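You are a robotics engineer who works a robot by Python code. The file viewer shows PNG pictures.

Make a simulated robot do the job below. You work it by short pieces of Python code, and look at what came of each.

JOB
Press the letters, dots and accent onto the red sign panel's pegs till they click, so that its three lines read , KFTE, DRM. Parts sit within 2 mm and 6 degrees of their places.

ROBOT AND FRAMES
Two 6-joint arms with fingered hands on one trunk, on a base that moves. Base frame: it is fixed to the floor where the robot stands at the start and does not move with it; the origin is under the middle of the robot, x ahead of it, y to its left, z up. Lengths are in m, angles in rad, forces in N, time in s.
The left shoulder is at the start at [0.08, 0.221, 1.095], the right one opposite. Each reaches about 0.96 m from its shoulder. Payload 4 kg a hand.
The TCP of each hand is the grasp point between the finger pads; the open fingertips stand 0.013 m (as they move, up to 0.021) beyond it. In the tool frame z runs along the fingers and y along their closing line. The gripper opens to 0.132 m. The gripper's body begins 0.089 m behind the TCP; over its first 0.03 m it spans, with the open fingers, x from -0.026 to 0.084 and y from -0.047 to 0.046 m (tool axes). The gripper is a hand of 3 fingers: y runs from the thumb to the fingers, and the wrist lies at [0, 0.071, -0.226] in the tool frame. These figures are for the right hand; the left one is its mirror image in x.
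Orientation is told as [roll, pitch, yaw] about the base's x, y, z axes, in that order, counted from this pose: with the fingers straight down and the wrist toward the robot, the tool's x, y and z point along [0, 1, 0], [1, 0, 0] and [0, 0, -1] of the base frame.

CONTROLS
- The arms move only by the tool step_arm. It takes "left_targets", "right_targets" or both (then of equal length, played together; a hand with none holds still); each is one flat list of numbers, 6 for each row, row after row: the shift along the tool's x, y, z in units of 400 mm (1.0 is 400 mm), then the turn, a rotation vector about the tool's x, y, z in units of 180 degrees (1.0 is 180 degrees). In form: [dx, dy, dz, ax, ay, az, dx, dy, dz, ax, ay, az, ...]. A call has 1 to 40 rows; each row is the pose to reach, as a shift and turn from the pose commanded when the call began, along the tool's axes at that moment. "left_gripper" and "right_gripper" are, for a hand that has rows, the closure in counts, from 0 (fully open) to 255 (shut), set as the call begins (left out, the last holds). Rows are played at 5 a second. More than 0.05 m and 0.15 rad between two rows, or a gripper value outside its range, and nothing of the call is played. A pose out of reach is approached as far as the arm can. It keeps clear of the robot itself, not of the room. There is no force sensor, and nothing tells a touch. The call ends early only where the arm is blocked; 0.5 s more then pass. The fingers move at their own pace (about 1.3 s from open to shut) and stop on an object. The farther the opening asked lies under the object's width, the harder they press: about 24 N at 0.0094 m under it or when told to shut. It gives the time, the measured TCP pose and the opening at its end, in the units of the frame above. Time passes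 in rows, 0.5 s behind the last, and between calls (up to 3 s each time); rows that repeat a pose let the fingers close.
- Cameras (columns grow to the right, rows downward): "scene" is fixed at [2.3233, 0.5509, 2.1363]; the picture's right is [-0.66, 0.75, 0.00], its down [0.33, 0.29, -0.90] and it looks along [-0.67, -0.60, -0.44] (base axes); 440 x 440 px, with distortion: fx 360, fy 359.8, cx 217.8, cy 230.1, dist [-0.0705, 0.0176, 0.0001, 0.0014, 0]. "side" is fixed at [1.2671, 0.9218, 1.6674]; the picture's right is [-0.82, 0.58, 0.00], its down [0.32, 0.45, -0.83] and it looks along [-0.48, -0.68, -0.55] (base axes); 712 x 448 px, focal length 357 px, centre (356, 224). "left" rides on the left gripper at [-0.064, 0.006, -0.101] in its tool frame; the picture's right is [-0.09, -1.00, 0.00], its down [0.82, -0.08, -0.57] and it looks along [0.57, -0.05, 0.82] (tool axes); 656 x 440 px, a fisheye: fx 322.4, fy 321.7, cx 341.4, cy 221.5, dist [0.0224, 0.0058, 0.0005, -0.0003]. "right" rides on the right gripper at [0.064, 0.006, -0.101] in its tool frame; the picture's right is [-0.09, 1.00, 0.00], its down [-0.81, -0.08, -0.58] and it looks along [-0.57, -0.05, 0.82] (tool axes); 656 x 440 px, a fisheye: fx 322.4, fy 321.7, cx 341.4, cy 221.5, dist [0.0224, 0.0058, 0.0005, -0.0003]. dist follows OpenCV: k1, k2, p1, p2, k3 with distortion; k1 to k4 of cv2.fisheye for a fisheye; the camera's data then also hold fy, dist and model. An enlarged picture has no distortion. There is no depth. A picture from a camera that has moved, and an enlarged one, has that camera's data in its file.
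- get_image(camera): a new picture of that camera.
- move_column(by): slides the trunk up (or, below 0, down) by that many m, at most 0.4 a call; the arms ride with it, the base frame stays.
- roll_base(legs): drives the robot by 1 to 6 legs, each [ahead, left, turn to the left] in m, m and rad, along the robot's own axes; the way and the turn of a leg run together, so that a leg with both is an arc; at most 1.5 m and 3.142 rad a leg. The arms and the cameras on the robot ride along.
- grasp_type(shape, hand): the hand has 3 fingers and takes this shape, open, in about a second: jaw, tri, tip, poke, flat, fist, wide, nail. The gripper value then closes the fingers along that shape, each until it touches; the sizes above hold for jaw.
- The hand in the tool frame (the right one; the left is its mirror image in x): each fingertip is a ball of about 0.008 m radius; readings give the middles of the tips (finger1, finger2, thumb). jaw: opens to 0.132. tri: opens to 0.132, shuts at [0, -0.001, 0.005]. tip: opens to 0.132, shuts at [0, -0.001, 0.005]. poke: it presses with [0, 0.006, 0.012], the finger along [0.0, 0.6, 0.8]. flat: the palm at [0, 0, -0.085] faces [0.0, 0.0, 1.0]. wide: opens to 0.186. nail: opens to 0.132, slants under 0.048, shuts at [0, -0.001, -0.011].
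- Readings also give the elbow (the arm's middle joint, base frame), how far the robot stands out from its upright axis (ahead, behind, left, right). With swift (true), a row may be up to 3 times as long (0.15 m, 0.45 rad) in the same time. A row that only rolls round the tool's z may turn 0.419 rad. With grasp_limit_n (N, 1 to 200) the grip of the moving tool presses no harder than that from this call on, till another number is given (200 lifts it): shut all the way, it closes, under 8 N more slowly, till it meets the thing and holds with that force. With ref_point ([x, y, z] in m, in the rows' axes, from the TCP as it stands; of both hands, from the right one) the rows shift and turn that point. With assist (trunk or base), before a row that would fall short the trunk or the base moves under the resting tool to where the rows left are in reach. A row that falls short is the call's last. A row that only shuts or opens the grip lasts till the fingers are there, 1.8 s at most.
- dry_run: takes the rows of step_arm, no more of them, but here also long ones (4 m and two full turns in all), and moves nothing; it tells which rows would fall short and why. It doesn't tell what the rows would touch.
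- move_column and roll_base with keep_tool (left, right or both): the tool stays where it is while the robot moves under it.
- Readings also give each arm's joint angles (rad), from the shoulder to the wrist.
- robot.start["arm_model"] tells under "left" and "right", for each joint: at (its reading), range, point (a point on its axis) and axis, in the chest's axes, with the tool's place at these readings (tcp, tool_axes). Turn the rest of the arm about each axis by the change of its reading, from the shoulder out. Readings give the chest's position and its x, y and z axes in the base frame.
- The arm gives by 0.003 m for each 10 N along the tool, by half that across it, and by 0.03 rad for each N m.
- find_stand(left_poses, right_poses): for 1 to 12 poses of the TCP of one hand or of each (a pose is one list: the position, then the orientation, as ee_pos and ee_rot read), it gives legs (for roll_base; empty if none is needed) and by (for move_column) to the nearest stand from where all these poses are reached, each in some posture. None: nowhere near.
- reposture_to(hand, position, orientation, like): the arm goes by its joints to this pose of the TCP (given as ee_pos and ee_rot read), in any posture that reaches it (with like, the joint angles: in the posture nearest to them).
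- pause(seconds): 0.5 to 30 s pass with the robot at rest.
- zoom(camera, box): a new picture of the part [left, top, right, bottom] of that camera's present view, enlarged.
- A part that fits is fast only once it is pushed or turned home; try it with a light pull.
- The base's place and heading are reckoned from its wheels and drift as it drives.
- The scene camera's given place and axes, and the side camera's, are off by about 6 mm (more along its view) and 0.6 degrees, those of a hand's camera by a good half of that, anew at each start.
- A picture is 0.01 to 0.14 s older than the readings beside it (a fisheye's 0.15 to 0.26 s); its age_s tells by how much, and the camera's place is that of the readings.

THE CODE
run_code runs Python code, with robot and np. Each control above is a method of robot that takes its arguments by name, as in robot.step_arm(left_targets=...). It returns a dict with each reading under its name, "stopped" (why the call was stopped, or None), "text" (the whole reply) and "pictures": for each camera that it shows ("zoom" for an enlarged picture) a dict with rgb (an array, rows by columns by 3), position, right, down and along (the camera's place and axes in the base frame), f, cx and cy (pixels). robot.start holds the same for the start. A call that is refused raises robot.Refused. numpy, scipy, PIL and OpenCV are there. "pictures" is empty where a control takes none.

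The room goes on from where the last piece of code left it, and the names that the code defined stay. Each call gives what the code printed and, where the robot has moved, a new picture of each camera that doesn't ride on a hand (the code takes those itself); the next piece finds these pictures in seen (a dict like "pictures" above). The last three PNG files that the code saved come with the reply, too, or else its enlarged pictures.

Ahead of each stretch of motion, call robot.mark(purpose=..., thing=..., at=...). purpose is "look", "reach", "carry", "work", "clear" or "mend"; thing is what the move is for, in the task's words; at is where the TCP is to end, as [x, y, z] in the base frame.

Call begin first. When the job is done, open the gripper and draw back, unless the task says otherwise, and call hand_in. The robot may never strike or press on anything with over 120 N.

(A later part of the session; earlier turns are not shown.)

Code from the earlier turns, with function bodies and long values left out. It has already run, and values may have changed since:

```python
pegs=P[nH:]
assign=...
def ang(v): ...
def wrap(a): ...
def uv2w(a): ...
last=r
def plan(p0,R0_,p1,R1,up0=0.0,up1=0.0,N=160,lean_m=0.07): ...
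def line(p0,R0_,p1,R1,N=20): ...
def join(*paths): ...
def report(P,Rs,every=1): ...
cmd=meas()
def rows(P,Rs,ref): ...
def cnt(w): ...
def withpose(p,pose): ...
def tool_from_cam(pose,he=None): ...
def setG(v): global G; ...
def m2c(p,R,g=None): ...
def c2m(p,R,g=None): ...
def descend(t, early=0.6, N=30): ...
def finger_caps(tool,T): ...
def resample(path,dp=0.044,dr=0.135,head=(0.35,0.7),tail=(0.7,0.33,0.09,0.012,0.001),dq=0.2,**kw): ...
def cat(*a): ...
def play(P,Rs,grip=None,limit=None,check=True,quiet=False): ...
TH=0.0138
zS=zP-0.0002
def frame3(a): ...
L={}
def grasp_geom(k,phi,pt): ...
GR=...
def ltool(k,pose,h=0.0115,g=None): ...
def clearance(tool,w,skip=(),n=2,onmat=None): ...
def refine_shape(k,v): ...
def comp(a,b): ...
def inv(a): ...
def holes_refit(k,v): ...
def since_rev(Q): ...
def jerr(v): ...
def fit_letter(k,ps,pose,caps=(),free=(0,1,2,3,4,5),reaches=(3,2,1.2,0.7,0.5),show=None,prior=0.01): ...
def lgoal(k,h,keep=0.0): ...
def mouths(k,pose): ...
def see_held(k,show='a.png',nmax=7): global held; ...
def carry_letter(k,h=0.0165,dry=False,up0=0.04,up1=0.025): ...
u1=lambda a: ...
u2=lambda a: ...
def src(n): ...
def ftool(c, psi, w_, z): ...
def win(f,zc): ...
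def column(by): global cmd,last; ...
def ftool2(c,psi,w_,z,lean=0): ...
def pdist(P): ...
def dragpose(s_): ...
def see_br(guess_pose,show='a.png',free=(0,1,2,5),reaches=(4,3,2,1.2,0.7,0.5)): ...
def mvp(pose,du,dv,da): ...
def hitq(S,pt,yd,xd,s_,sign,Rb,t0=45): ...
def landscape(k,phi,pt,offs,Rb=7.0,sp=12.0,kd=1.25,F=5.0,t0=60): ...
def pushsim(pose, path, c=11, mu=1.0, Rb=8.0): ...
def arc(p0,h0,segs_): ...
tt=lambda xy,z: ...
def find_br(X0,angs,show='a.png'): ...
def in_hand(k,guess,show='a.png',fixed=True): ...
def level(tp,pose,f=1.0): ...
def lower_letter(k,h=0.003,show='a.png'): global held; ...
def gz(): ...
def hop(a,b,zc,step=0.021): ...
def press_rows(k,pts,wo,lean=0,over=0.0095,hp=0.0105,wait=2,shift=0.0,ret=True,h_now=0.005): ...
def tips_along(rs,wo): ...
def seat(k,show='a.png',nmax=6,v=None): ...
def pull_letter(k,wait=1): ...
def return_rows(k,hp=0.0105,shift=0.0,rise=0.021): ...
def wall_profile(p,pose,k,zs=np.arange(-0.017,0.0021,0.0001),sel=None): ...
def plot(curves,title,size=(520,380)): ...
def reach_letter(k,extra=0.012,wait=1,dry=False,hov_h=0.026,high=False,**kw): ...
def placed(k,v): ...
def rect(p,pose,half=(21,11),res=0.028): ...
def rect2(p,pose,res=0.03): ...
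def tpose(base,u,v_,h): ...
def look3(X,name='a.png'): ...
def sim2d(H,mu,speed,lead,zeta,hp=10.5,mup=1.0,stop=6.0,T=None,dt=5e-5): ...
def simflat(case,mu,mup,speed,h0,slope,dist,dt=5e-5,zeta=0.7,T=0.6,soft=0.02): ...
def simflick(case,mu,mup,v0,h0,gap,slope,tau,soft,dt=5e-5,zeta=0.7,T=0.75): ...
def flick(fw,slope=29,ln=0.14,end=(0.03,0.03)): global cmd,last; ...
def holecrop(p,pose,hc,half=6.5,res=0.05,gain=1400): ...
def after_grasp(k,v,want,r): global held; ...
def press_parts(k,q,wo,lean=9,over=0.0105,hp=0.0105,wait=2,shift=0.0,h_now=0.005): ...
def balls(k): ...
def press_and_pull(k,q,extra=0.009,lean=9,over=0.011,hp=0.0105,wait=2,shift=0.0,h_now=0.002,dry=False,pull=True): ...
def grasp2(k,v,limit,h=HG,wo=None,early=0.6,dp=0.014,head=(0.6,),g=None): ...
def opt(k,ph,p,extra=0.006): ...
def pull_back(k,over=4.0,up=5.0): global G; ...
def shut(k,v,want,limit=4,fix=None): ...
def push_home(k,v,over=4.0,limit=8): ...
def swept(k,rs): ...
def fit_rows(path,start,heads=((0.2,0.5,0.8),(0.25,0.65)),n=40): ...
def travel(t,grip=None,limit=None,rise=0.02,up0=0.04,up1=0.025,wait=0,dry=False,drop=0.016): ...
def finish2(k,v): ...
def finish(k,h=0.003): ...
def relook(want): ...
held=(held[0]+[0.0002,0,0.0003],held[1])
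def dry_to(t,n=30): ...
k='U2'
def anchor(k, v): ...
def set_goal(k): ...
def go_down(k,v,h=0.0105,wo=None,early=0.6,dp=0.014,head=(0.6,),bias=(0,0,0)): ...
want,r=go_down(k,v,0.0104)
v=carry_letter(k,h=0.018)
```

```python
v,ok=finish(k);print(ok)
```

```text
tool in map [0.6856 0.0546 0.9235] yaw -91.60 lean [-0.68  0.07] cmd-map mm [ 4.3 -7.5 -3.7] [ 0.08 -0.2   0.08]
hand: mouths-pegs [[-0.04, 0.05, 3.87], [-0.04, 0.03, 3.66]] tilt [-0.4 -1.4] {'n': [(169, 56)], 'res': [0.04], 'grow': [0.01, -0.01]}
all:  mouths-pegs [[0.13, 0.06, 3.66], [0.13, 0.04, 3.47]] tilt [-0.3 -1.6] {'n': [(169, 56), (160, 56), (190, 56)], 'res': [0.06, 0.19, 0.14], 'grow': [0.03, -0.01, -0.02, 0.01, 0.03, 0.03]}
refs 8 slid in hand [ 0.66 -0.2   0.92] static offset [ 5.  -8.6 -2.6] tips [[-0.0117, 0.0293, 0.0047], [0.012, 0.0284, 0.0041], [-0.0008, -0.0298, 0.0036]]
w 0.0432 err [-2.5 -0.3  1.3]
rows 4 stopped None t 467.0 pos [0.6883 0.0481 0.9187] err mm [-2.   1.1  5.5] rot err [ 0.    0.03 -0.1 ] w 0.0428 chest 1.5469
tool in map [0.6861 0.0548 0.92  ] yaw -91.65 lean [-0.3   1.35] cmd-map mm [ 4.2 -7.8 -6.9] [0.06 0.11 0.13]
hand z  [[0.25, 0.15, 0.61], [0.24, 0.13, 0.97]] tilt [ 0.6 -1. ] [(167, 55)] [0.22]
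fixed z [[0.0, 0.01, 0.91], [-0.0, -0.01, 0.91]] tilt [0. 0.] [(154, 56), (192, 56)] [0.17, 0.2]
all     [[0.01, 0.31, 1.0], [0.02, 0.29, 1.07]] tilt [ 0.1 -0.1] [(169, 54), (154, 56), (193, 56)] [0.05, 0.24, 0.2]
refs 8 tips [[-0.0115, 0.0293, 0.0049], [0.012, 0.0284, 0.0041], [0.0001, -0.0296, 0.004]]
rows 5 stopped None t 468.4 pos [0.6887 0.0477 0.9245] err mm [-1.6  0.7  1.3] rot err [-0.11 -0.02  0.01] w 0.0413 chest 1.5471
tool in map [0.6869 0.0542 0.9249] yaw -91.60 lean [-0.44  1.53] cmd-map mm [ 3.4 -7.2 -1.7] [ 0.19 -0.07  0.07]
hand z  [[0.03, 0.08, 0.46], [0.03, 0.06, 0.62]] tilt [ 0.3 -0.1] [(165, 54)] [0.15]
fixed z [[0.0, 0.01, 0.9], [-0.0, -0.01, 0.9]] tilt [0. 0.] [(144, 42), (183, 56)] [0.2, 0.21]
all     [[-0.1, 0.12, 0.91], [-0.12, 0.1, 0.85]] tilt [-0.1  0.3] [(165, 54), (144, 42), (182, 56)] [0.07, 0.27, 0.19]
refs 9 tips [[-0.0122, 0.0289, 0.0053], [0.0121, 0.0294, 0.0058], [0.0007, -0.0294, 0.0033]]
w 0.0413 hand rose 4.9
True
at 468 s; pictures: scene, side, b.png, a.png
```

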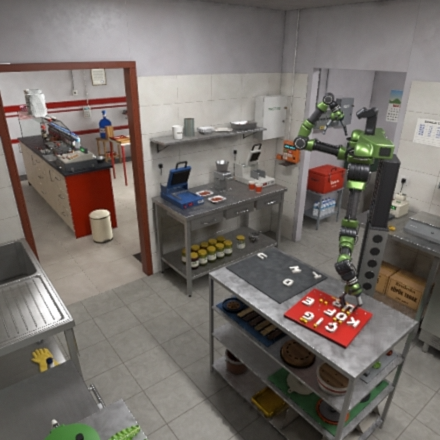

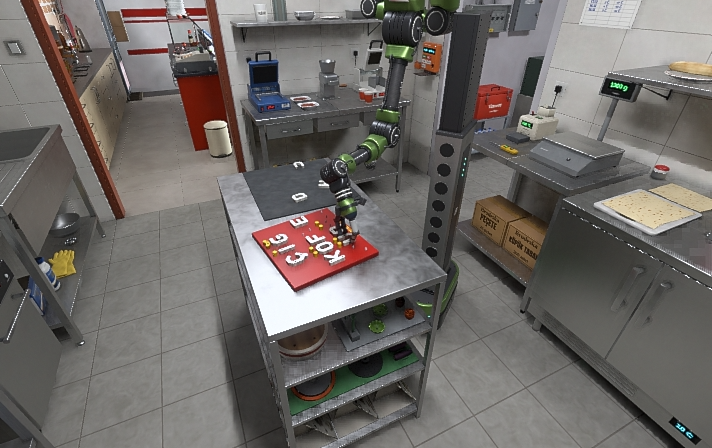

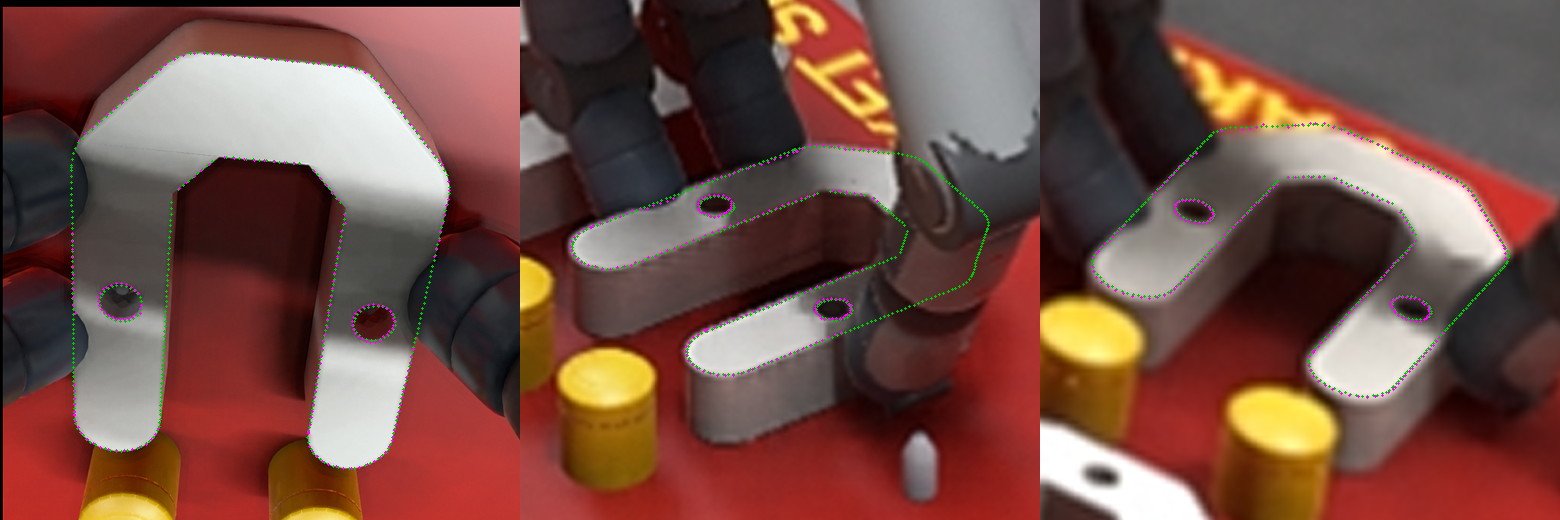

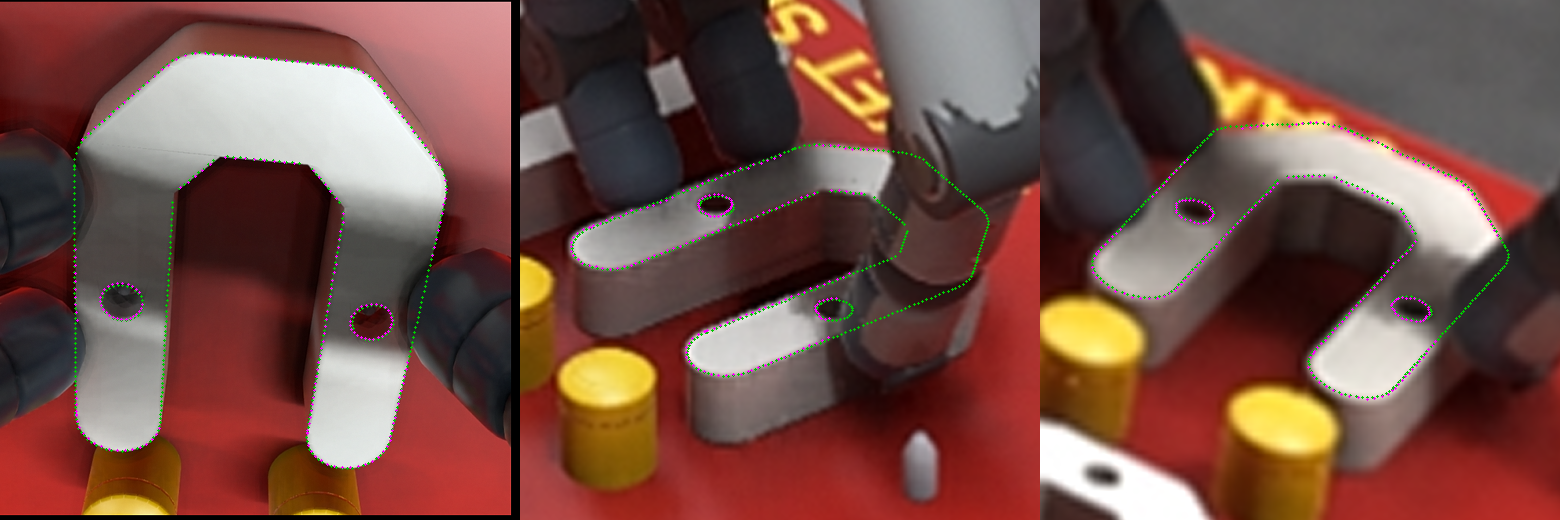

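```python
placed('U2',v);print(clearance(c2m(*cmd),0.047,['U2'],2))
def reach_checked(k,wopen,**kw):
    rs=reach_letter(k,wait=0,dry=True,**kw);txt=robot.dry_run(left_targets=rows(rs[0][:40],rs[1][:40],cmd))['text']
    assert txt.startswith('every row'),txt
    v=reach_letter(k,extra=wopen-GR[k]['w'],wait=0,**kw)
    if len(v['ob'])<3: anchor(k,v);set_goal(k)
    else: holes_refit(k,v)
    refine_shape(k,v);print(L[k]['nodes'].round(1).tolist(),L[k]['holes'].round(2).tolist());return v
k='D';v=reach_checked(k,0.047);opt(k,-90,(0,-1.6))
```

```text
[(2.3, 'R', 'f2'), (9.4, ('p', 19), 'th')]
0 [0.6903 0.047  0.9318] yaw -92 lean 1 [ 1.4922  0.1604  1.4428 -0.658  -1.3728 -1.9079]
4 [ 0.6868 -0.0784  0.9677] yaw -89 lean 1 [ 1.2044  0.0782  1.6489 -0.6988 -1.6663 -1.7278]
8 [ 0.682  -0.2516  0.9638] yaw -90 lean 0 [ 0.7887  0.1177  1.5893 -0.6896 -1.8978 -1.3873]
12 [ 0.6792 -0.3511  0.9431] yaw -89 lean 0 [ 0.5848  0.2345  1.3765 -0.6263 -1.9532 -1.1461]
16 [ 0.6792 -0.3511  0.9284] yaw -89 lean 0 [ 0.5848  0.2383  1.3286 -0.6165 -1.9174 -1.1186]
17 [ 0.6792 -0.3511  0.9284] yaw -89 lean 0 [ 0.5848  0.2383  1.3283 -0.6165 -1.9172 -1.1185]
[18] every row is in reach
left fingertips at
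rows 18 stopped None t 472.1 pos [ 0.6764 -0.3517  0.9286] err mm [-2.8 -0.6  0.2] rot err [ 0.06 -0.06  0.03] w 0.0471 chest 1.546
seen D.0:0.09 D.1:0.06 0:0.08
tool in map [ 0.6754 -0.3418  0.9316] yaw -89.11 lean [-0.15 -0.  ] cmd-map mm [ 3.8 -9.3 -3.2] [ 0.15  0.   -0.14]
letter seen off by mm [ 0.12 -0.17 -0.52] [0.   0.   0.16] {'n': [(207, 56)], 'res': [0.31], 'grow': [0.31, 0.05]}
hover off by [ 0.9 -1.8 -0.3]
holes moved [[0.06, -0.07], [-0.06, 0.01]] spacing 45.63 pegs 45.74
goal angle -1.41
on plane: off [-0.16 -0.24  0.  ] 0.17 nodes moved 0.62 r 6.1
free fit off [-0.01 -0.01 -0.01] [-0.01  0.02  0.01] {'n': [(214, 56)], 'res': [0.03], 'grow': [0.02, -0.02]}
[[-16.4, -26.0], [-16.5, 21.5], [8.5, -25.8], [8.3, 21.7], [17.3, -16.4], [17.2, 12.8]] [[-16.39, -23.97], [17.22, 6.88]]
D -90 (0, -1.6) c [ 0.9 -1.6] w 44.7 (0, 0, 0) 0.1 yaw -89>-91 (1.53, 1.58) (1.3, 1.58) [(103.7, 'M', 'f1')] [(-0.9, 'U2', 'f1'), (19.2, ('D', 17), 'f2')]
at 472 s; pictures: scene, side, a.png
```

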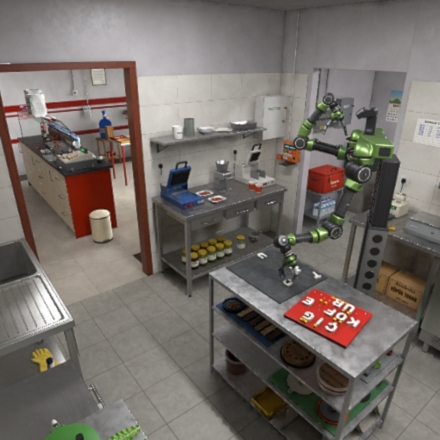

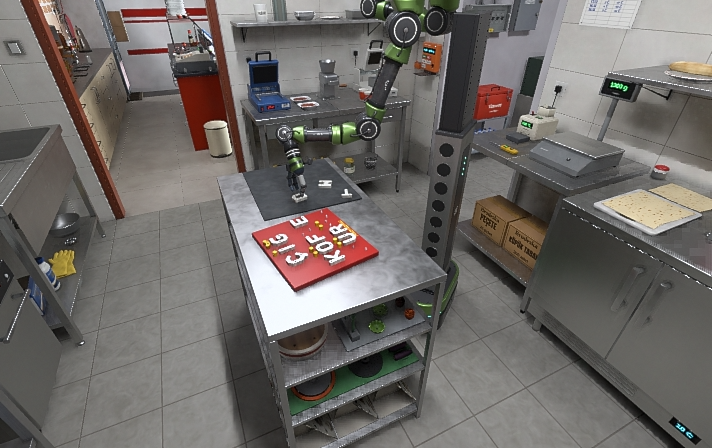

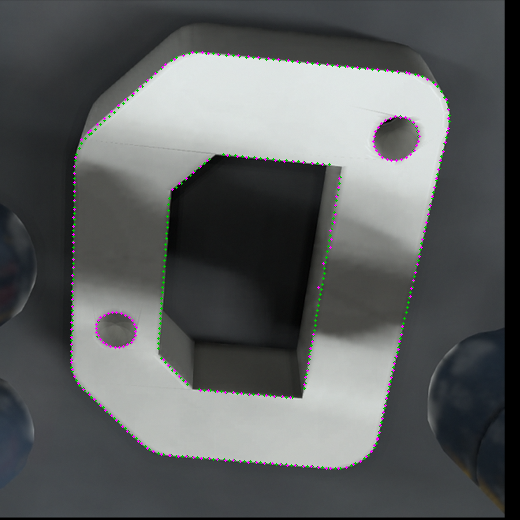

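```python
GR[k]=grasp_geom(k,-90,(0,-1.8))
want,r=go_down(k,v,0.0098,wo=0.057)
if r['stopped'] is None:
    w=shut(k,v,want,4)
    rs=carry_letter(k,dry=True);print(len(rs[0]),swept(k,rs))
```

```text
rows 4 stopped None t 473.3 pos [ 0.6755 -0.3502  0.9044] err mm [-2.4 -0.5  1.7] rot err [-0.09 -0.06  0.  ] w 0.0565 chest 1.546
rows 1 stopped None t 474.4 pos [ 0.6755 -0.3503  0.9042] err mm [-2.4 -0.6  1.5] rot err [-0.09 -0.06  0.  ] w 0.0423 chest 1.5461
nothing seen
tool in map [ 0.6741 -0.3404  0.906 ] yaw -89.08 lean [0. 0.] cmd-map mm [ 3.8 -9.3 -3.2] [ 0.15  0.   -0.14]
off wanted [0. 0. 0.] 0 tips [[-0.0113, 0.0293, 0.0062], [0.0119, 0.0302, 0.0052], [-0.0001, -0.0295, 0.0045]]
letter moved [ 0.19  0.28 -0.12] [ 0.1  0.  -0.2] {'n': [(207, 56)], 'res': [0.03], 'grow': [0.02, -0.02]}
ball centres over its bottom [8.3 9.3 9.9] width 0.0423
balls [[30.5, -13.2, -5.5], [31.4, 10.0, -4.5], [-28.3, -2.2, -3.9]] gap [-0.8  0.1 -2.2] normals deg [   0.    0. -180.]
nails over its bottom 1.4
0 [ 0.6779 -0.3497  0.9117] yaw -89 lean 0 [ 0.5896  0.2375  1.283  -0.6112 -1.8782 -1.0948]
4 [ 0.682  -0.2242  0.957 ] yaw -89 lean 0 [ 0.855   0.0971  1.597  -0.6963 -1.8574 -1.4191]
8 [ 0.6877 -0.0447  0.9636] yaw -88 lean 0 [ 1.29    0.0868  1.6292 -0.693  -1.6086 -1.7519]
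12 [0.6923 0.1008 0.9547] yaw -91 lean 0 [ 1.607   0.2137  1.4416 -0.6228 -1.3341 -2.0082]
16 [0.6927 0.1113 0.9333] yaw -91 lean 0 [ 1.6273  0.2308  1.3563 -0.6262 -1.2627 -1.99  ]
18 [0.6927 0.1113 0.9327] yaw -91 lean 0 [ 1.6273  0.231   1.3542 -0.6266 -1.2612 -1.9888]
[19] every row is in reach
left fingertips at
19 [-4, 18, 30, 37, 41, 44, 46, 47, 47, 47, 45, 42, 38, 32, 24, 19, 17, 17, 16]
at 474 s; pictures: scene, side, b.png
```

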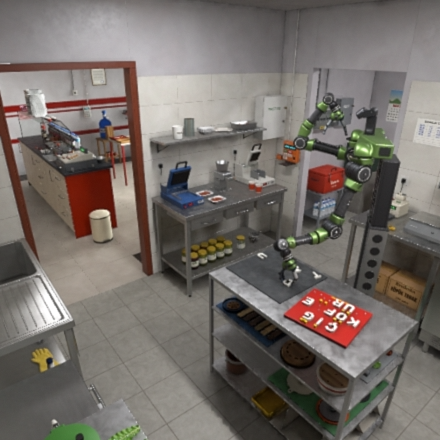

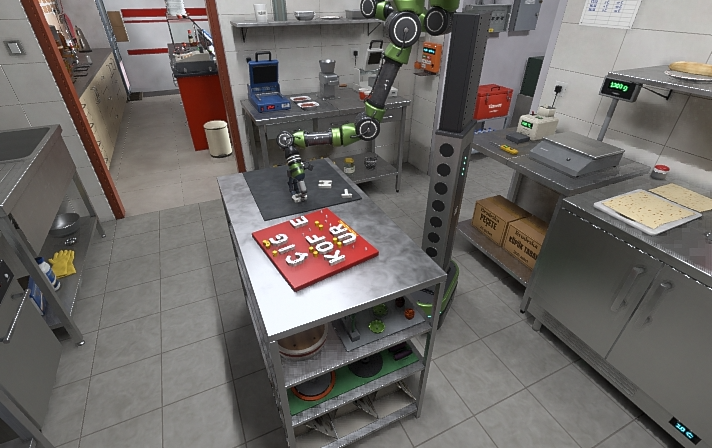

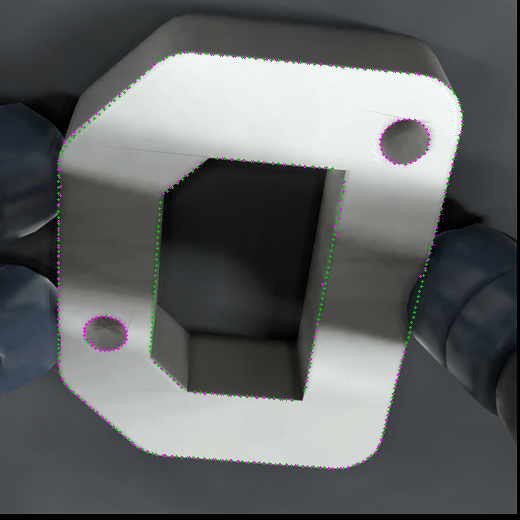

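```python
v=carry_letter(k,h=0.0175);print(last['left_gripper_width']);balls(k);print(held[0]*1000,clearance(lgoal(k,0.001),0.0428,[k],3))
```

```text
rows 19 stopped None t 478.4 pos [0.6898 0.111  0.9372] err mm [-2.9 -0.3  3.5] rot err [ 0.03 -0.11  0.17] w 0.0415 chest 1.5462
tool in map [0.6884 0.1181 0.938 ] yaw -91.07 lean [-0.11 -0.01] cmd-map mm [ 4.3 -6.8 -4.3] [ 0.02  0.01 -0.14]
hand: mouths-pegs [[1.04, -1.69, 19.33], [1.0, -1.57, 19.48]] tilt [-0.  -0.3] {'n': [(209, 56)], 'res': [0.03], 'grow': [0.02, -0.02]}
all:  mouths-pegs [[1.31, -1.65, 18.89], [1.2, -1.59, 19.26]] tilt [-0.2 -0.5] {'n': [(209, 56), (162, 28), (219, 56)], 'res': [0.05, 0.26, 0.22], 'grow': [0.05, -0.02, 0.12, -0.01, 0.02, 0.05]}
refs 19 slid in hand [0.36 0.16 0.05] static offset [ 5.1 -8.2 -2.6] tips [[-0.0113, 0.0293, 0.0062], [0.0119, 0.0302, 0.0052], [-0.0001, -0.0295, 0.0045]]
0.0415
balls [[30.4, -13.5, -5.5], [31.2, 9.7, -4.7], [-28.5, -2.7, -3.8]] gap [-0.9 -0.1 -2. ] normals deg [   0.    0. -180.]
[ 2.3557 -1.0246  0.6743] [(1.9, 'U2', 'f1'), (20.5, ('D', 17), 'f2'), (37.5, ('D', 15), 'f2')]
at 478 s; pictures: scene, side, a.png
```

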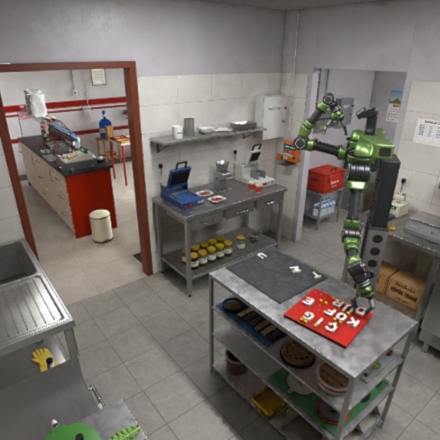

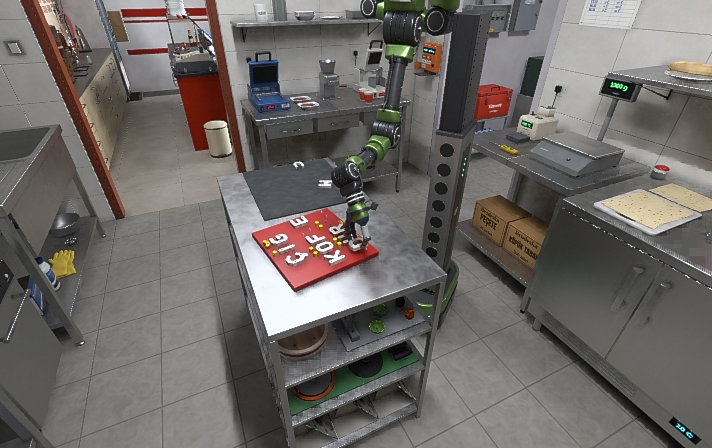

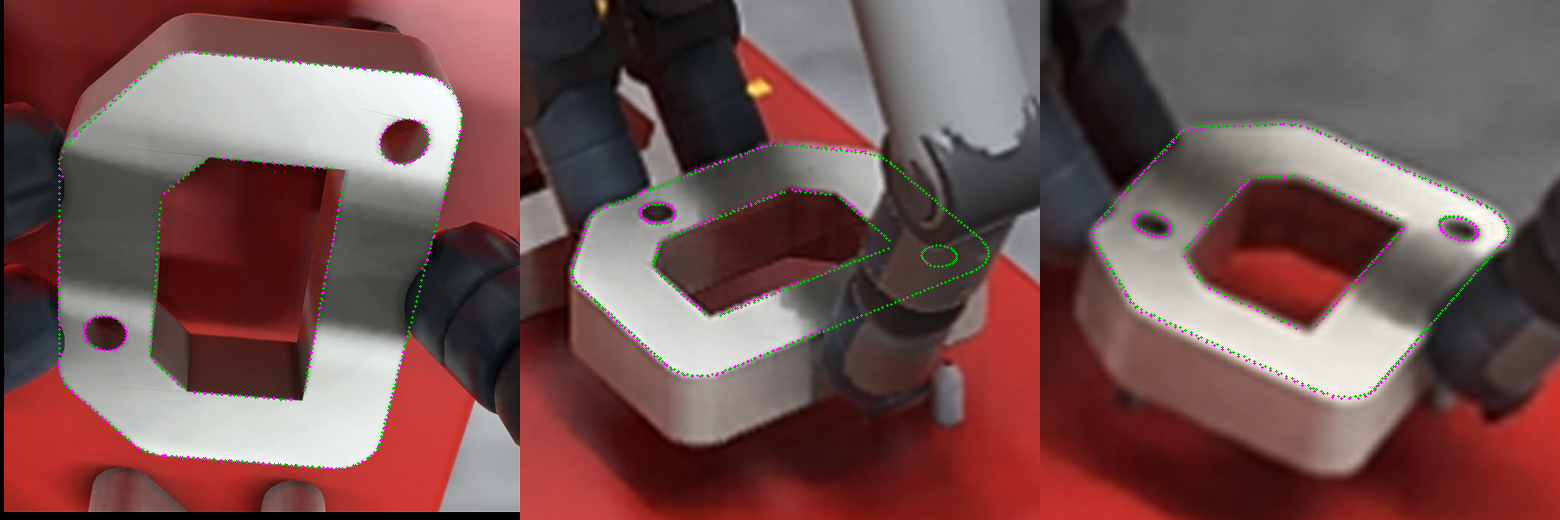

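```python
v,ok=finish(k);print(ok)
```

```text
tool in map [0.6873 0.119  0.9213] yaw -91.06 lean [0.34 0.37] cmd-map mm [ 4.3 -6.1 -3.7] [-0.23  0.09 -0.11]
hand: mouths-pegs [[-0.05, -0.3, 2.78], [-0.11, -0.19, 2.63]] tilt [ 0.4 -0.2] {'n': [(210, 56)], 'res': [0.03], 'grow': [0.03, -0.02]}
all:  mouths-pegs [[-0.0, -0.3, 2.69], [-0.08, -0.22, 2.62]] tilt [ 0.3 -0.2] {'n': [(210, 56), (170, 28), (230, 56)], 'res': [0.04, 0.25, 0.21], 'grow': [0.03, -0.02, 0.14, -0.03, 0.0, 0.03]}
refs 11 slid in hand [-0.1  -0.34 -0.26] static offset [ 5.1 -8.2 -2.6] tips [[-0.0113, 0.0293, 0.0062], [0.012, 0.0294, 0.0046], [0.0006, -0.0307, 0.005]]
w 0.0414 err [-2.4 -0.8  2.1]
rows 4 stopped None t 481.2 pos [0.6884 0.1124 0.9177] err mm [-3.2 -0.8  6. ] rot err [-0.18 -0.23  0.12] w 0.0429 chest 1.5476
tool in map [0.6874 0.1194 0.9184] yaw -91.03 lean [-0.37  0.4 ] cmd-map mm [ 4.2 -6.2 -6.7] [ 0.21  0.24 -0.13]
hand z  [[0.09, -0.06, 0.36], [0.02, 0.03, 0.51]] tilt [-0.1 -0.2] [(204, 56)] [0.04]
fixed z [[0.04, -0.04, 0.83], [-0.04, 0.04, 0.83]] tilt [0. 0.] [(173, 28), (225, 56)] [0.28, 0.23]
all     [[-0.04, -0.11, 0.63], [-0.09, -0.01, 0.6]] tilt [ 0.1 -0.1] [(206, 56), (173, 28), (224, 56)] [0.03, 0.34, 0.2]
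refs 18 tips [[-0.0116, 0.0294, 0.0053], [0.012, 0.0294, 0.0046], [-0.0002, -0.0295, 0.0039]]
rows 5 stopped None t 482.7 pos [0.6878 0.1135 0.9253] err mm [-3.8  0.3  3.6] rot err [-0.12 -0.28  0.12] w 0.0418 chest 1.5482
tool in map [0.6876 0.1196 0.9263] yaw -91.08 lean [-0.26  0.42] cmd-map mm [ 4.  -6.4 -4.6] [ 0.1   0.22 -0.08]
hand z  [[0.07, 0.03, 0.67], [-0.01, 0.12, 0.54]] tilt [ 0.3 -0.1] [(190, 56)] [0.04]
fixed z [[0.04, -0.04, 0.83], [-0.04, 0.04, 0.83]] tilt [0. 0.] [(151, 28), (195, 47)] [0.26, 0.26]
all     [[0.01, 0.03, 0.69], [-0.07, 0.11, 0.71]] tilt [ 0.1 -0.1] [(190, 56), (150, 28), (196, 47)] [0.03, 0.33, 0.22]
refs 17 tips [[-0.0114, 0.0279, 0.0049], [0.012, 0.0294, 0.0046], [0.0004, -0.0297, 0.0039]]
w 0.0418 hand rose 7.9
True
at 483 s; pictures: scene, side, b.png, a.png
```

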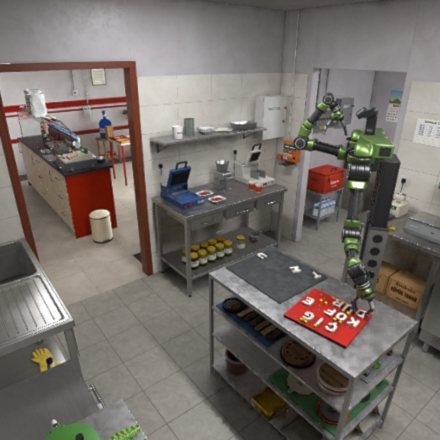

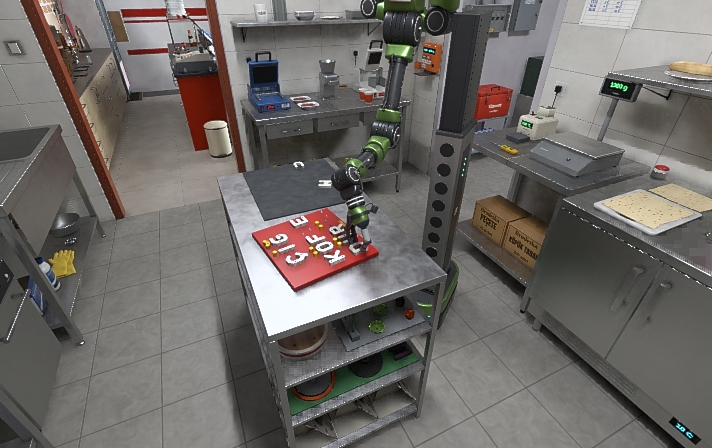

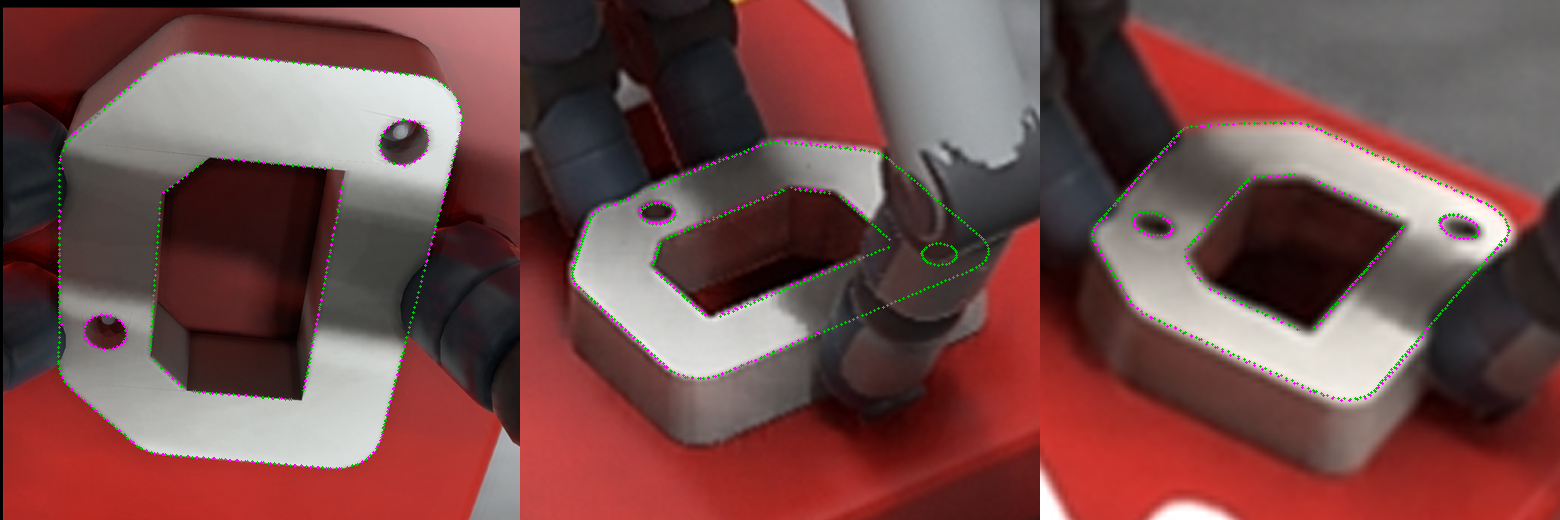

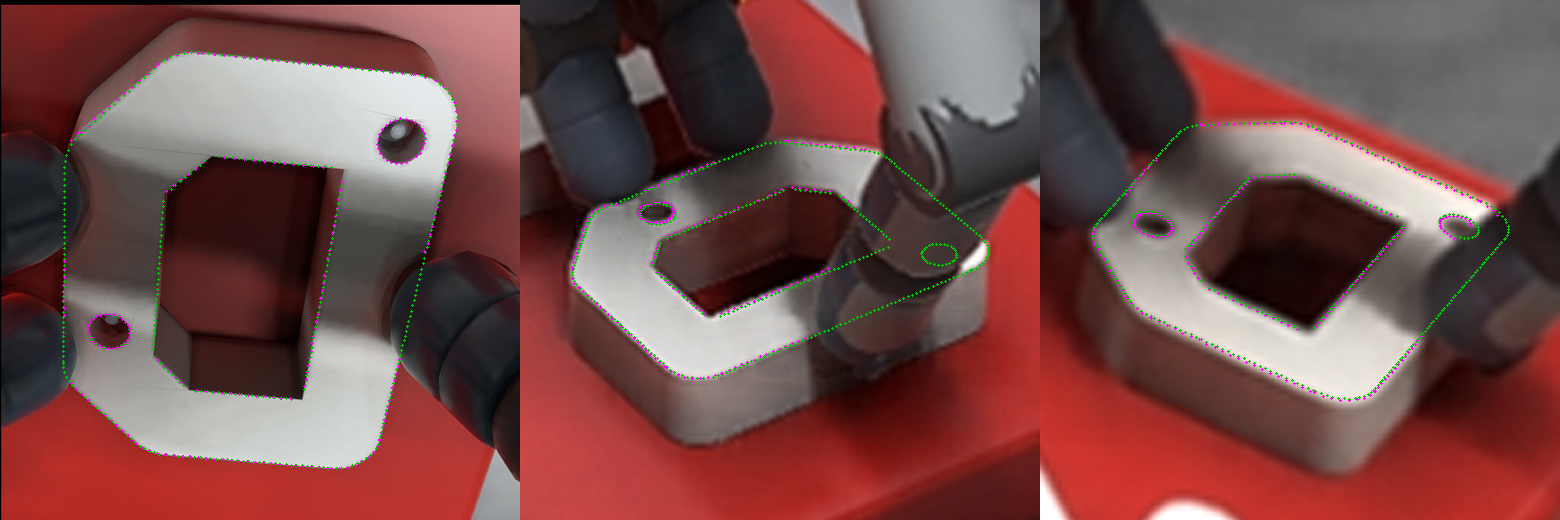

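```python
placed('D',v);print(clearance(c2m(*cmd),0.048,['D'],2))
k='U1';v=reach_checked(k,0.048);opt(k,90,(0,-1.5))
```

```text
[(2.7, 'U2', 'f1'), (20.8, ('D', 17), 'f2')]
0 [0.6916 0.1132 0.9307] yaw -91 lean 1 [ 1.6279  0.236   1.3357 -0.6315 -1.2588 -1.9866]
4 [ 0.6623 -0.0171  0.9631] yaw -104 lean 1 [ 1.3835 -0.0127  1.7372 -0.6122 -1.3928 -2.0613]
8 [ 0.6229 -0.1929  0.9675] yaw -130 lean 0 [ 0.9091 -0.2046  1.941  -0.6147 -1.4121 -2.0488]
12 [ 0.5834 -0.3687  0.9662] yaw -160 lean 0 [ 0.3997 -0.1692  1.9047 -0.6084 -1.3964 -2.0632]
16 [ 0.544  -0.5444  0.9596] yaw 177 lean 0 [ 0.0525  0.0725  1.6288 -0.5987 -1.3383 -2.0839]
20 [ 0.5194 -0.6537  0.9438] yaw 167 lean 0 [-0.0837  0.2985  1.2859 -0.611  -1.2254 -2.039 ]
24 [ 0.5194 -0.6537  0.9286] yaw 167 lean 0 [-0.0837  0.304   1.2336 -0.6213 -1.1872 -2.0101]
25 [ 0.5194 -0.6537  0.9285] yaw 167 lean 0 [-0.0837  0.304   1.2333 -0.6214 -1.187  -2.0099]
[26] every row is in reach
left fingertips at
rows 26 stopped None t 488.4 pos [ 0.5164 -0.6543  0.93  ] err mm [-3.  -0.6  1.5] rot err [-0.07 -0.04  0.19] w 0.048 chest 1.5458
seen U1.0:0.01 U1.1:0.01
tool in map [ 0.5154 -0.6429  0.9324] yaw 167.35 lean [-0.01  0.  ] cmd-map mm [  4.  -10.7  -3.9] [ 0.01 -0.   -0.01]
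letter seen off by mm [-0.06  0.12  0.31] [ 0.   0.  -0.1] {'n': [(194, 56)], 'res': [0.31], 'grow': [0.31, -0.02]}
hover off by [-0.1 -2.   0.5]
tool in map [ 0.5155 -0.6431  0.9321] yaw 167.45 lean [-0.01  0.  ] cmd-map mm [  4.  -10.6  -3.6] [ 0.01 -0.   -0.11]
{'n': [(194, 56)], 'res': [0.31], 'grow': [0.31, -0.02]}
goal angle -1.24 spacing 33.79 pegs 33.82
on plane: off [-0. -0.  0.] 0.0 nodes moved 0.41 r 6.13
free fit off [ 0.04 -0.   -0.06] [-0.06  0.25 -0.01] {'n': [(196, 56)], 'res': [0.04], 'grow': [0.03, -0.02]}
[[-16.8, -16.7], [-16.8, 21.9], [-7.9, -25.7], [8.0, -25.7], [16.9, -16.8], [16.9, 21.9]] [[16.86, 2.0], [-16.92, 2.03]]
U1 90 (0, -1.5) c [-0.5 -1.5] w 44.7 (0, 0, 0) 0.0 yaw 167>89 (1.3, 1.58) (1.51, 1.58) [(201.7, 'M', 'f1')] [(-1.0, 'R', 'f1'), (9.8, ('p', 1), 'th')]
at 488 s; pictures: scene, side, a.png
```

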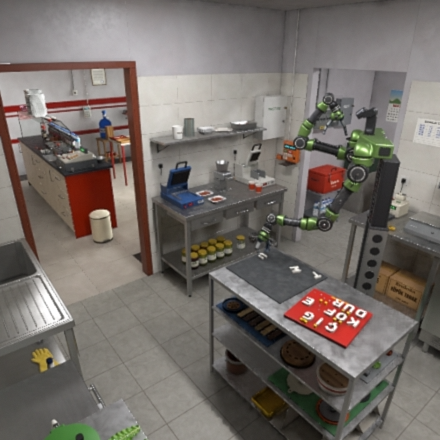

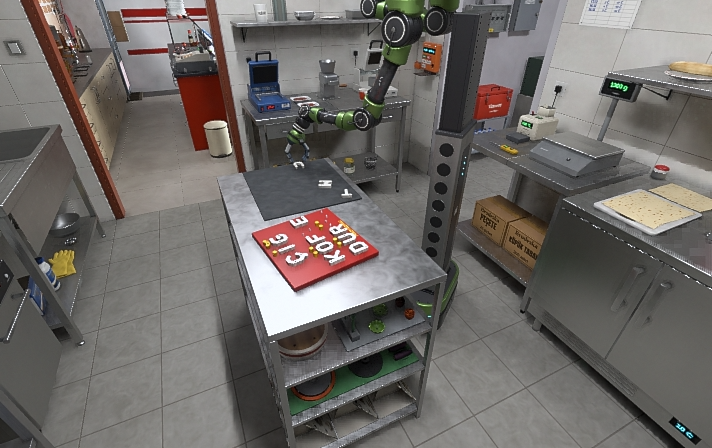

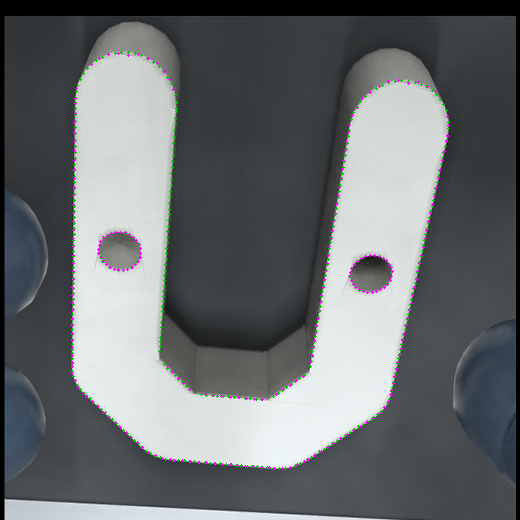

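```python
GR[k]=grasp_geom(k,90,(0,-1.5))
want,r=go_down(k,v,0.0102,wo=0.057)
if r['stopped'] is None:
    w=shut(k,v,want,4)
    rs=carry_letter(k,h=0.0175,dry=True);print(len(rs[0]),swept(k,rs))
```

```text
rows 4 stopped None t 489.5 pos [ 0.5157 -0.6573  0.9046] err mm [-3.  -2.4  1.8] rot err [ 0.03 -0.06  0.3 ] w 0.0565 chest 1.5458
rows 1 stopped None t 490.7 pos [ 0.5155 -0.657   0.9044] err mm [-3.2 -2.1  1.6] rot err [-0.08 -0.04  0.3 ] w 0.043 chest 1.5458
nothing seen
tool in map [ 0.5148 -0.6443  0.9064] yaw 167.34 lean [0. 0.] cmd-map mm [  4.  -10.6  -3.6] [ 0.01 -0.   -0.11]
off wanted [-0.  0.  0.] 0 tips [[-0.012, 0.0311, 0.0049], [0.0118, 0.0311, 0.0051], [0.0, -0.0288, 0.004]]
letter moved [-0.37 -0.03  0.6 ] [-0.2 -0.4 -0. ] {'n': [(189, 56)], 'res': [0.04], 'grow': [0.03, -0.01]}
ball centres over its bottom [9.5 9.2 9.8] width 0.043
balls [[-31.3, 10.6, -4.3], [-31.3, -13.2, -4.6], [28.6, -1.4, -4.0]] gap [ 0.4  0.4 -2.3] normals deg [-180. -180.    0.]
nails over its bottom 1.1
0 [ 0.5187 -0.6549  0.9088] yaw 167 lean 0 [-0.0845  0.3121  1.1707 -0.635  -1.1423 -1.9761]
4 [ 0.5284 -0.6227  0.943 ] yaw -179 lean 0 [-0.0585  0.2634  1.3401 -0.6636 -1.3717 -1.8655]
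8 [ 0.55   -0.5501  0.9532] yaw -146 lean 3 [ 0.0338  0.1845  1.4753 -0.7055 -1.6873 -1.4994]
12 [ 0.5702 -0.4825  0.9583] yaw -114 lean 11 [ 0.1648  0.07    1.6375 -0.6418 -1.879  -1.0963]
16 [ 0.5893 -0.4187  0.9614] yaw -82 lean 21 [ 0.3346 -0.0647  1.8018 -0.4729 -1.9313 -0.6647]
20 [ 0.6085 -0.3542  0.9633] yaw -49 lean 28 [ 0.5635 -0.1547  1.9015 -0.2369 -1.9298 -0.2856]
24 [ 0.6279 -0.2892  0.964 ] yaw -15 lean 30 [ 0.8341 -0.1835  1.9333  0.0229 -1.9275  0.0384]
28 [ 0.6473 -0.2245  0.9636] yaw 19 lean 27 [ 1.1033 -0.1564  1.9037  0.2792 -1.928   0.3654]
32 [ 0.6663 -0.1608  0.9615] yaw 52 lean 20 [ 1.3276 -0.0645  1.8027  0.5034 -1.9303  0.7524]
36 [ 0.6845 -0.0997  0.9555] yaw 82 lean 6 [ 1.487   0.0894  1.6081  0.6497 -1.8973  1.1942]
40 [ 0.6887 -0.0856  0.9348] yaw 89 lean 1 [ 1.5135  0.1563  1.4614  0.6579 -1.8572  1.2831]
42 [ 0.6887 -0.0856  0.9333] yaw 89 lean 1 [ 1.5135  0.1565  1.4567  0.6571 -1.8537  1.2803]
[3, 40] every row is in reach
left fingertips at
43 [-7, 9, 18, 23, 28, 31, 34, 35, 37, 38, 38, 38, 38, 37, 36, 36, 36, 35, 35, 35, 36, 36, 37, 38, 39, 38, 38, 37, 37, 37, 37, 37, 37, 37, 37, 37, 37, 36, 33, 23, 19, 18, 18]
at 491 s; pictures: scene, side, b.png
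```

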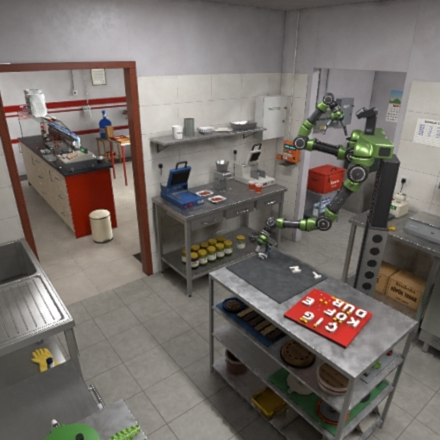

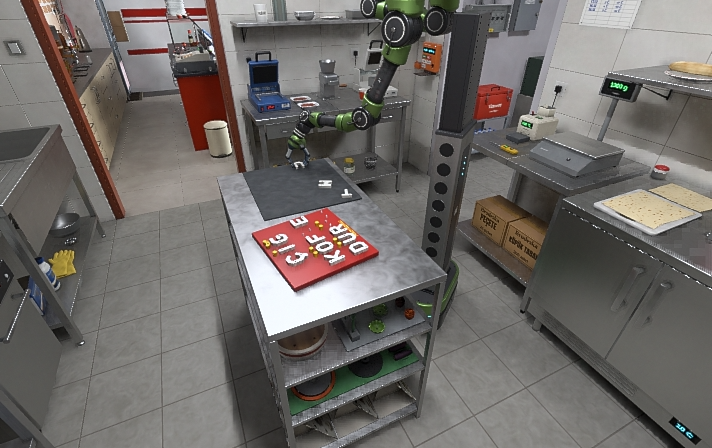

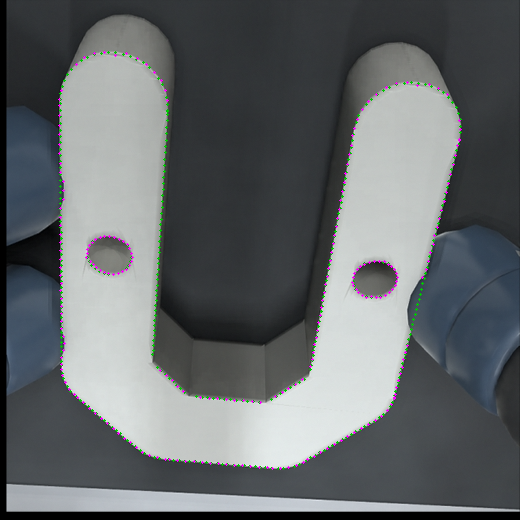

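```python
def travel(t,grip=None,limit=None,rise=0.02,up0=0.04,up1=0.025,wait=0,dry=False,drop=0.016):
    pre=line(cmd[0],cmd[1],cmd[0]+[0,0,rise],cmd[1],N=6);post=line(t[0]+[0,0,drop],t[1],t[0],t[1],N=6)
    mid=plan(pre[0][-1],cmd[1],post[0][0],t[1],up0,up1);rs=fit_rows(join(pre,mid,post),cmd[1]);parts=[rs]
    if rs is None:
        for i in range(8,80,4):
            b=fit_rows(join((mid[0][i:],mid[1][i:]),post),mid[1][i],heads=((0.5,),(0.6,)))
            if b is not None: break
        a=resample(join(pre,(mid[0][:i+1],mid[1][:i+1])),head=(0.2,0.5,0.8),tail=(0.5,));parts=[a,b];rs=cat(a,b)
    if dry: report(*rs,4);print([len(p[0]) for p in parts],robot.dry_run(left_targets=rows(rs[0][:40],rs[1][:40],cmd))['text'][:40]);return rs
    w0=last['left_gripper_width'];r=play(*parts[0],grip,limit)
    if len(parts)==1: return r
    assert r['stopped'] is None and (grip is not None or r['left_gripper_width']>w0-0.006)
    return play(*parts[1])
v=carry_letter(k,h=0.0175);print(last['left_gripper_width']);balls(k);print(held[0]*1000,clearance(lgoal(k,0.001),0.0428,[k],3))
```

```text
rows 3 stopped None t 491.9 pos [ 0.5185 -0.6501  0.934 ] err mm [-1.5  0.6  0.4] rot err [-0.17 -0.2  -0.1 ] w 0.043 chest 1.5458
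rows 40 stopped None t 500.7 pos [ 0.6865 -0.0849  0.9345] err mm [-2.2  0.7  1.2] rot err [ 0.08 -0.04  0.08] w 0.043 chest 1.5469
tool in map [ 0.6837 -0.0752  0.9362] yaw 88.73 lean [ 0.72 -0.2 ] cmd-map mm [  5.  -10.4  -2.9] [-0.24  0.06  0.05]
hand: mouths-pegs [[-0.25, 1.51, 17.68], [-0.26, 1.47, 17.92]] tilt [ 0.4 -0.2] {'n': [(163, 54)], 'res': [0.04], 'grow': [0.04, -0.01]}
all:  mouths-pegs [[0.33, 1.5, 18.55], [0.41, 1.47, 18.77]] tilt [ 0.4 -0.8] {'n': [(161, 54), (107, 28), (196, 56)], 'res': [0.1, 0.27, 0.16], 'grow': [-0.04, -0.04, -0.16, 0.04, 0.05, 0.02]}
refs 11 slid in hand [-0.4   0.41 -0.93] static offset [ 4.8 -9.4 -2.7] tips [[-0.0117, 0.0302, 0.0051], [0.0123, 0.0301, 0.0048], [-0.0001, -0.0308, 0.0038]]
0.043
balls [[-30.0, 9.8, -5.6], [-29.8, -14.2, -5.1], [31.1, -1.7, -4.6]] gap [-0.9 -1.   0.2] normals deg [-180. -180.    0.]
[-1.7868  0.2888 -0.6321] [(2.0, 'R', 'f1'), (10.7, ('p', 1), 'th'), (20.2, ('D', 5), 'f1')]
at 501 s; pictures: scene, side, a.png
```

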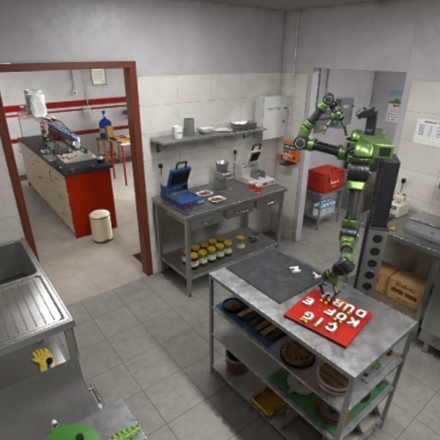

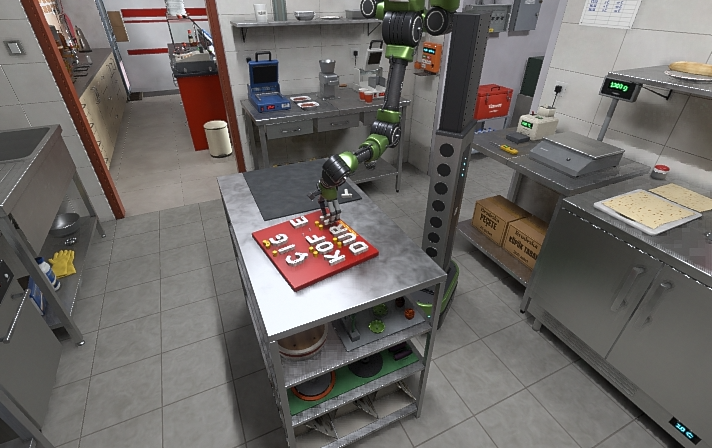

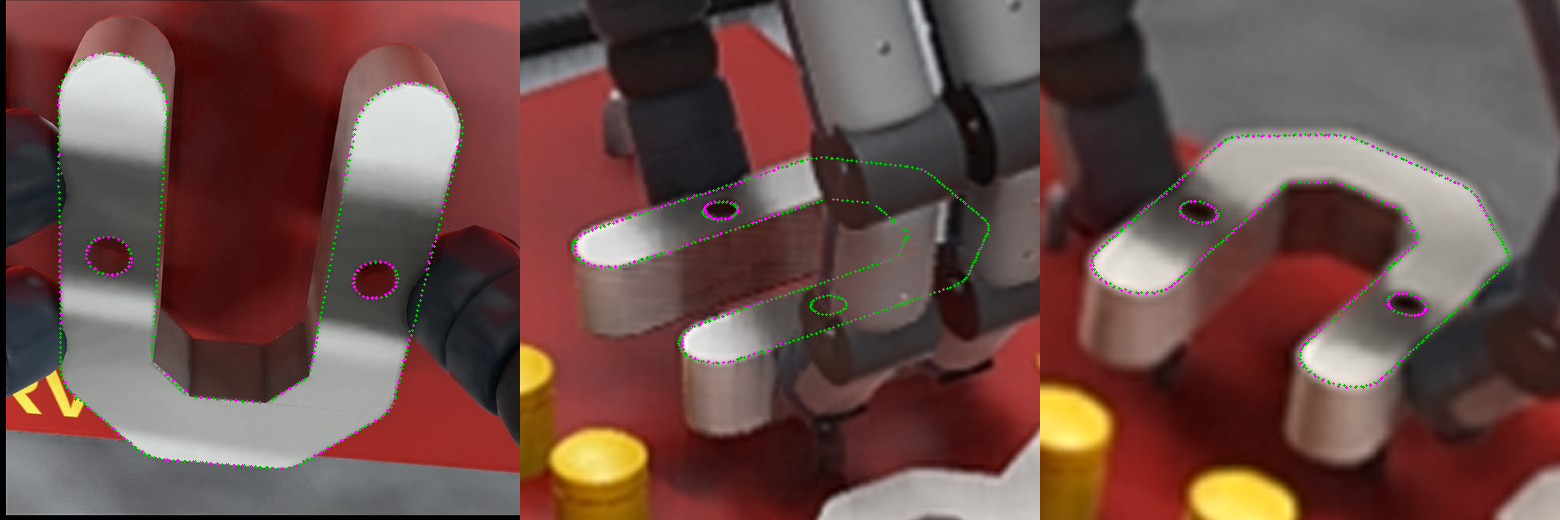

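```python
held=(held[0]+[0.0002,0,0.0003],held[1])
v,ok=finish(k);print(ok)
```

```text
tool in map [ 0.6841 -0.0775  0.9235] yaw 88.80 lean [0.38 0.51] cmd-map mm [ 4.7 -9.5 -5.5] [-0.24  0.11  0.11]
hand: mouths-pegs [[0.1, -0.33, 5.37], [-0.01, -0.36, 5.55]] tilt [0.3 0.1] {'n': [(169, 36)], 'res': [0.04], 'grow': [0.03, -0.02]}
all:  mouths-pegs [[-1.06, -0.51, 3.75], [-0.96, -0.54, 4.11]] tilt [0.6 0.9] {'n': [(164, 34), (103, 28), (189, 53)], 'res': [0.21, 0.21, 0.27], 'grow': [0.22, -0.03, 0.01, 0.0, -0.04, 0.1]}
refs 8 slid in hand [1.11 0.19 1.69] static offset [ 4.8 -9.4 -2.7] tips [[-0.0123, 0.0305, 0.0049], [0.0119, 0.0311, 0.0055], [0.0002, -0.0283, 0.0037]]
w 0.0428 err [-1.9  0.9  1.6]
rows 4 stopped None t 503.1 pos [ 0.6873 -0.087   0.9175] err mm [-2.2 -0.7  6.7] rot err [ 0.5  -0.29  0.31] w 0.0435 chest 1.5463
tool in map [ 0.684  -0.0771  0.9178] yaw 89.27 lean [-0.03 -0.39] cmd-map mm [ 5.5 -9.2 -6.9] [-0.48  0.11 -0.19]
hand z  [[-0.15, 0.01, 0.45], [-0.15, -0.02, 0.42]] tilt [-0.   0.6] [(177, 34)] [0.07]
fixed z [[0.0, 0.01, 1.04], [-0.0, -0.01, 1.04]] tilt [0. 0.] [(111, 28), (192, 56)] [0.22, 0.18]
all     [[0.49, 0.07, 1.14], [0.21, 0.05, 1.12]] tilt [-0.  -0.1] [(178, 36), (111, 28), (193, 56)] [0.05, 0.21, 0.15]
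refs 7 tips [[-0.0124, 0.0297, 0.004], [0.0116, 0.0303, 0.0054], [0.0002, -0.0283, 0.0037]]
rows 5 stopped None t 504.4 pos [ 0.6873 -0.0873  0.9208] err mm [-2.2 -1.  -0. ] rot err [0.1  0.06 0.25] w 0.0424 chest 1.5458
tool in map [ 0.6841 -0.0776  0.9215] yaw 89.24 lean [-0.39 -0.13] cmd-map mm [ 5.4 -8.7 -0.7] [-0.12 -0.15 -0.16]
hand z  [[-0.16, 0.02, 0.35], [-0.16, -0.01, 0.35]] tilt [0.  0.6] [(166, 35)] [0.07]
fixed z [[0.0, 0.01, 1.04], [-0.0, -0.01, 1.04]] tilt [0. 0.] [(110, 28), (189, 56)] [0.2, 0.16]
all     [[0.56, 0.1, 1.19], [0.28, 0.08, 1.16]] tilt [-0.1 -0.2] [(164, 37), (112, 28), (190, 56)] [0.04, 0.19, 0.13]
refs 7 tips [[-0.0119, 0.0311, 0.0043], [0.0128, 0.0312, 0.0045], [0.0002, -0.0283, 0.0037]]
w 0.0424 hand rose 3.7
True
at 504 s; pictures: scene, side, b.png, a.png
```

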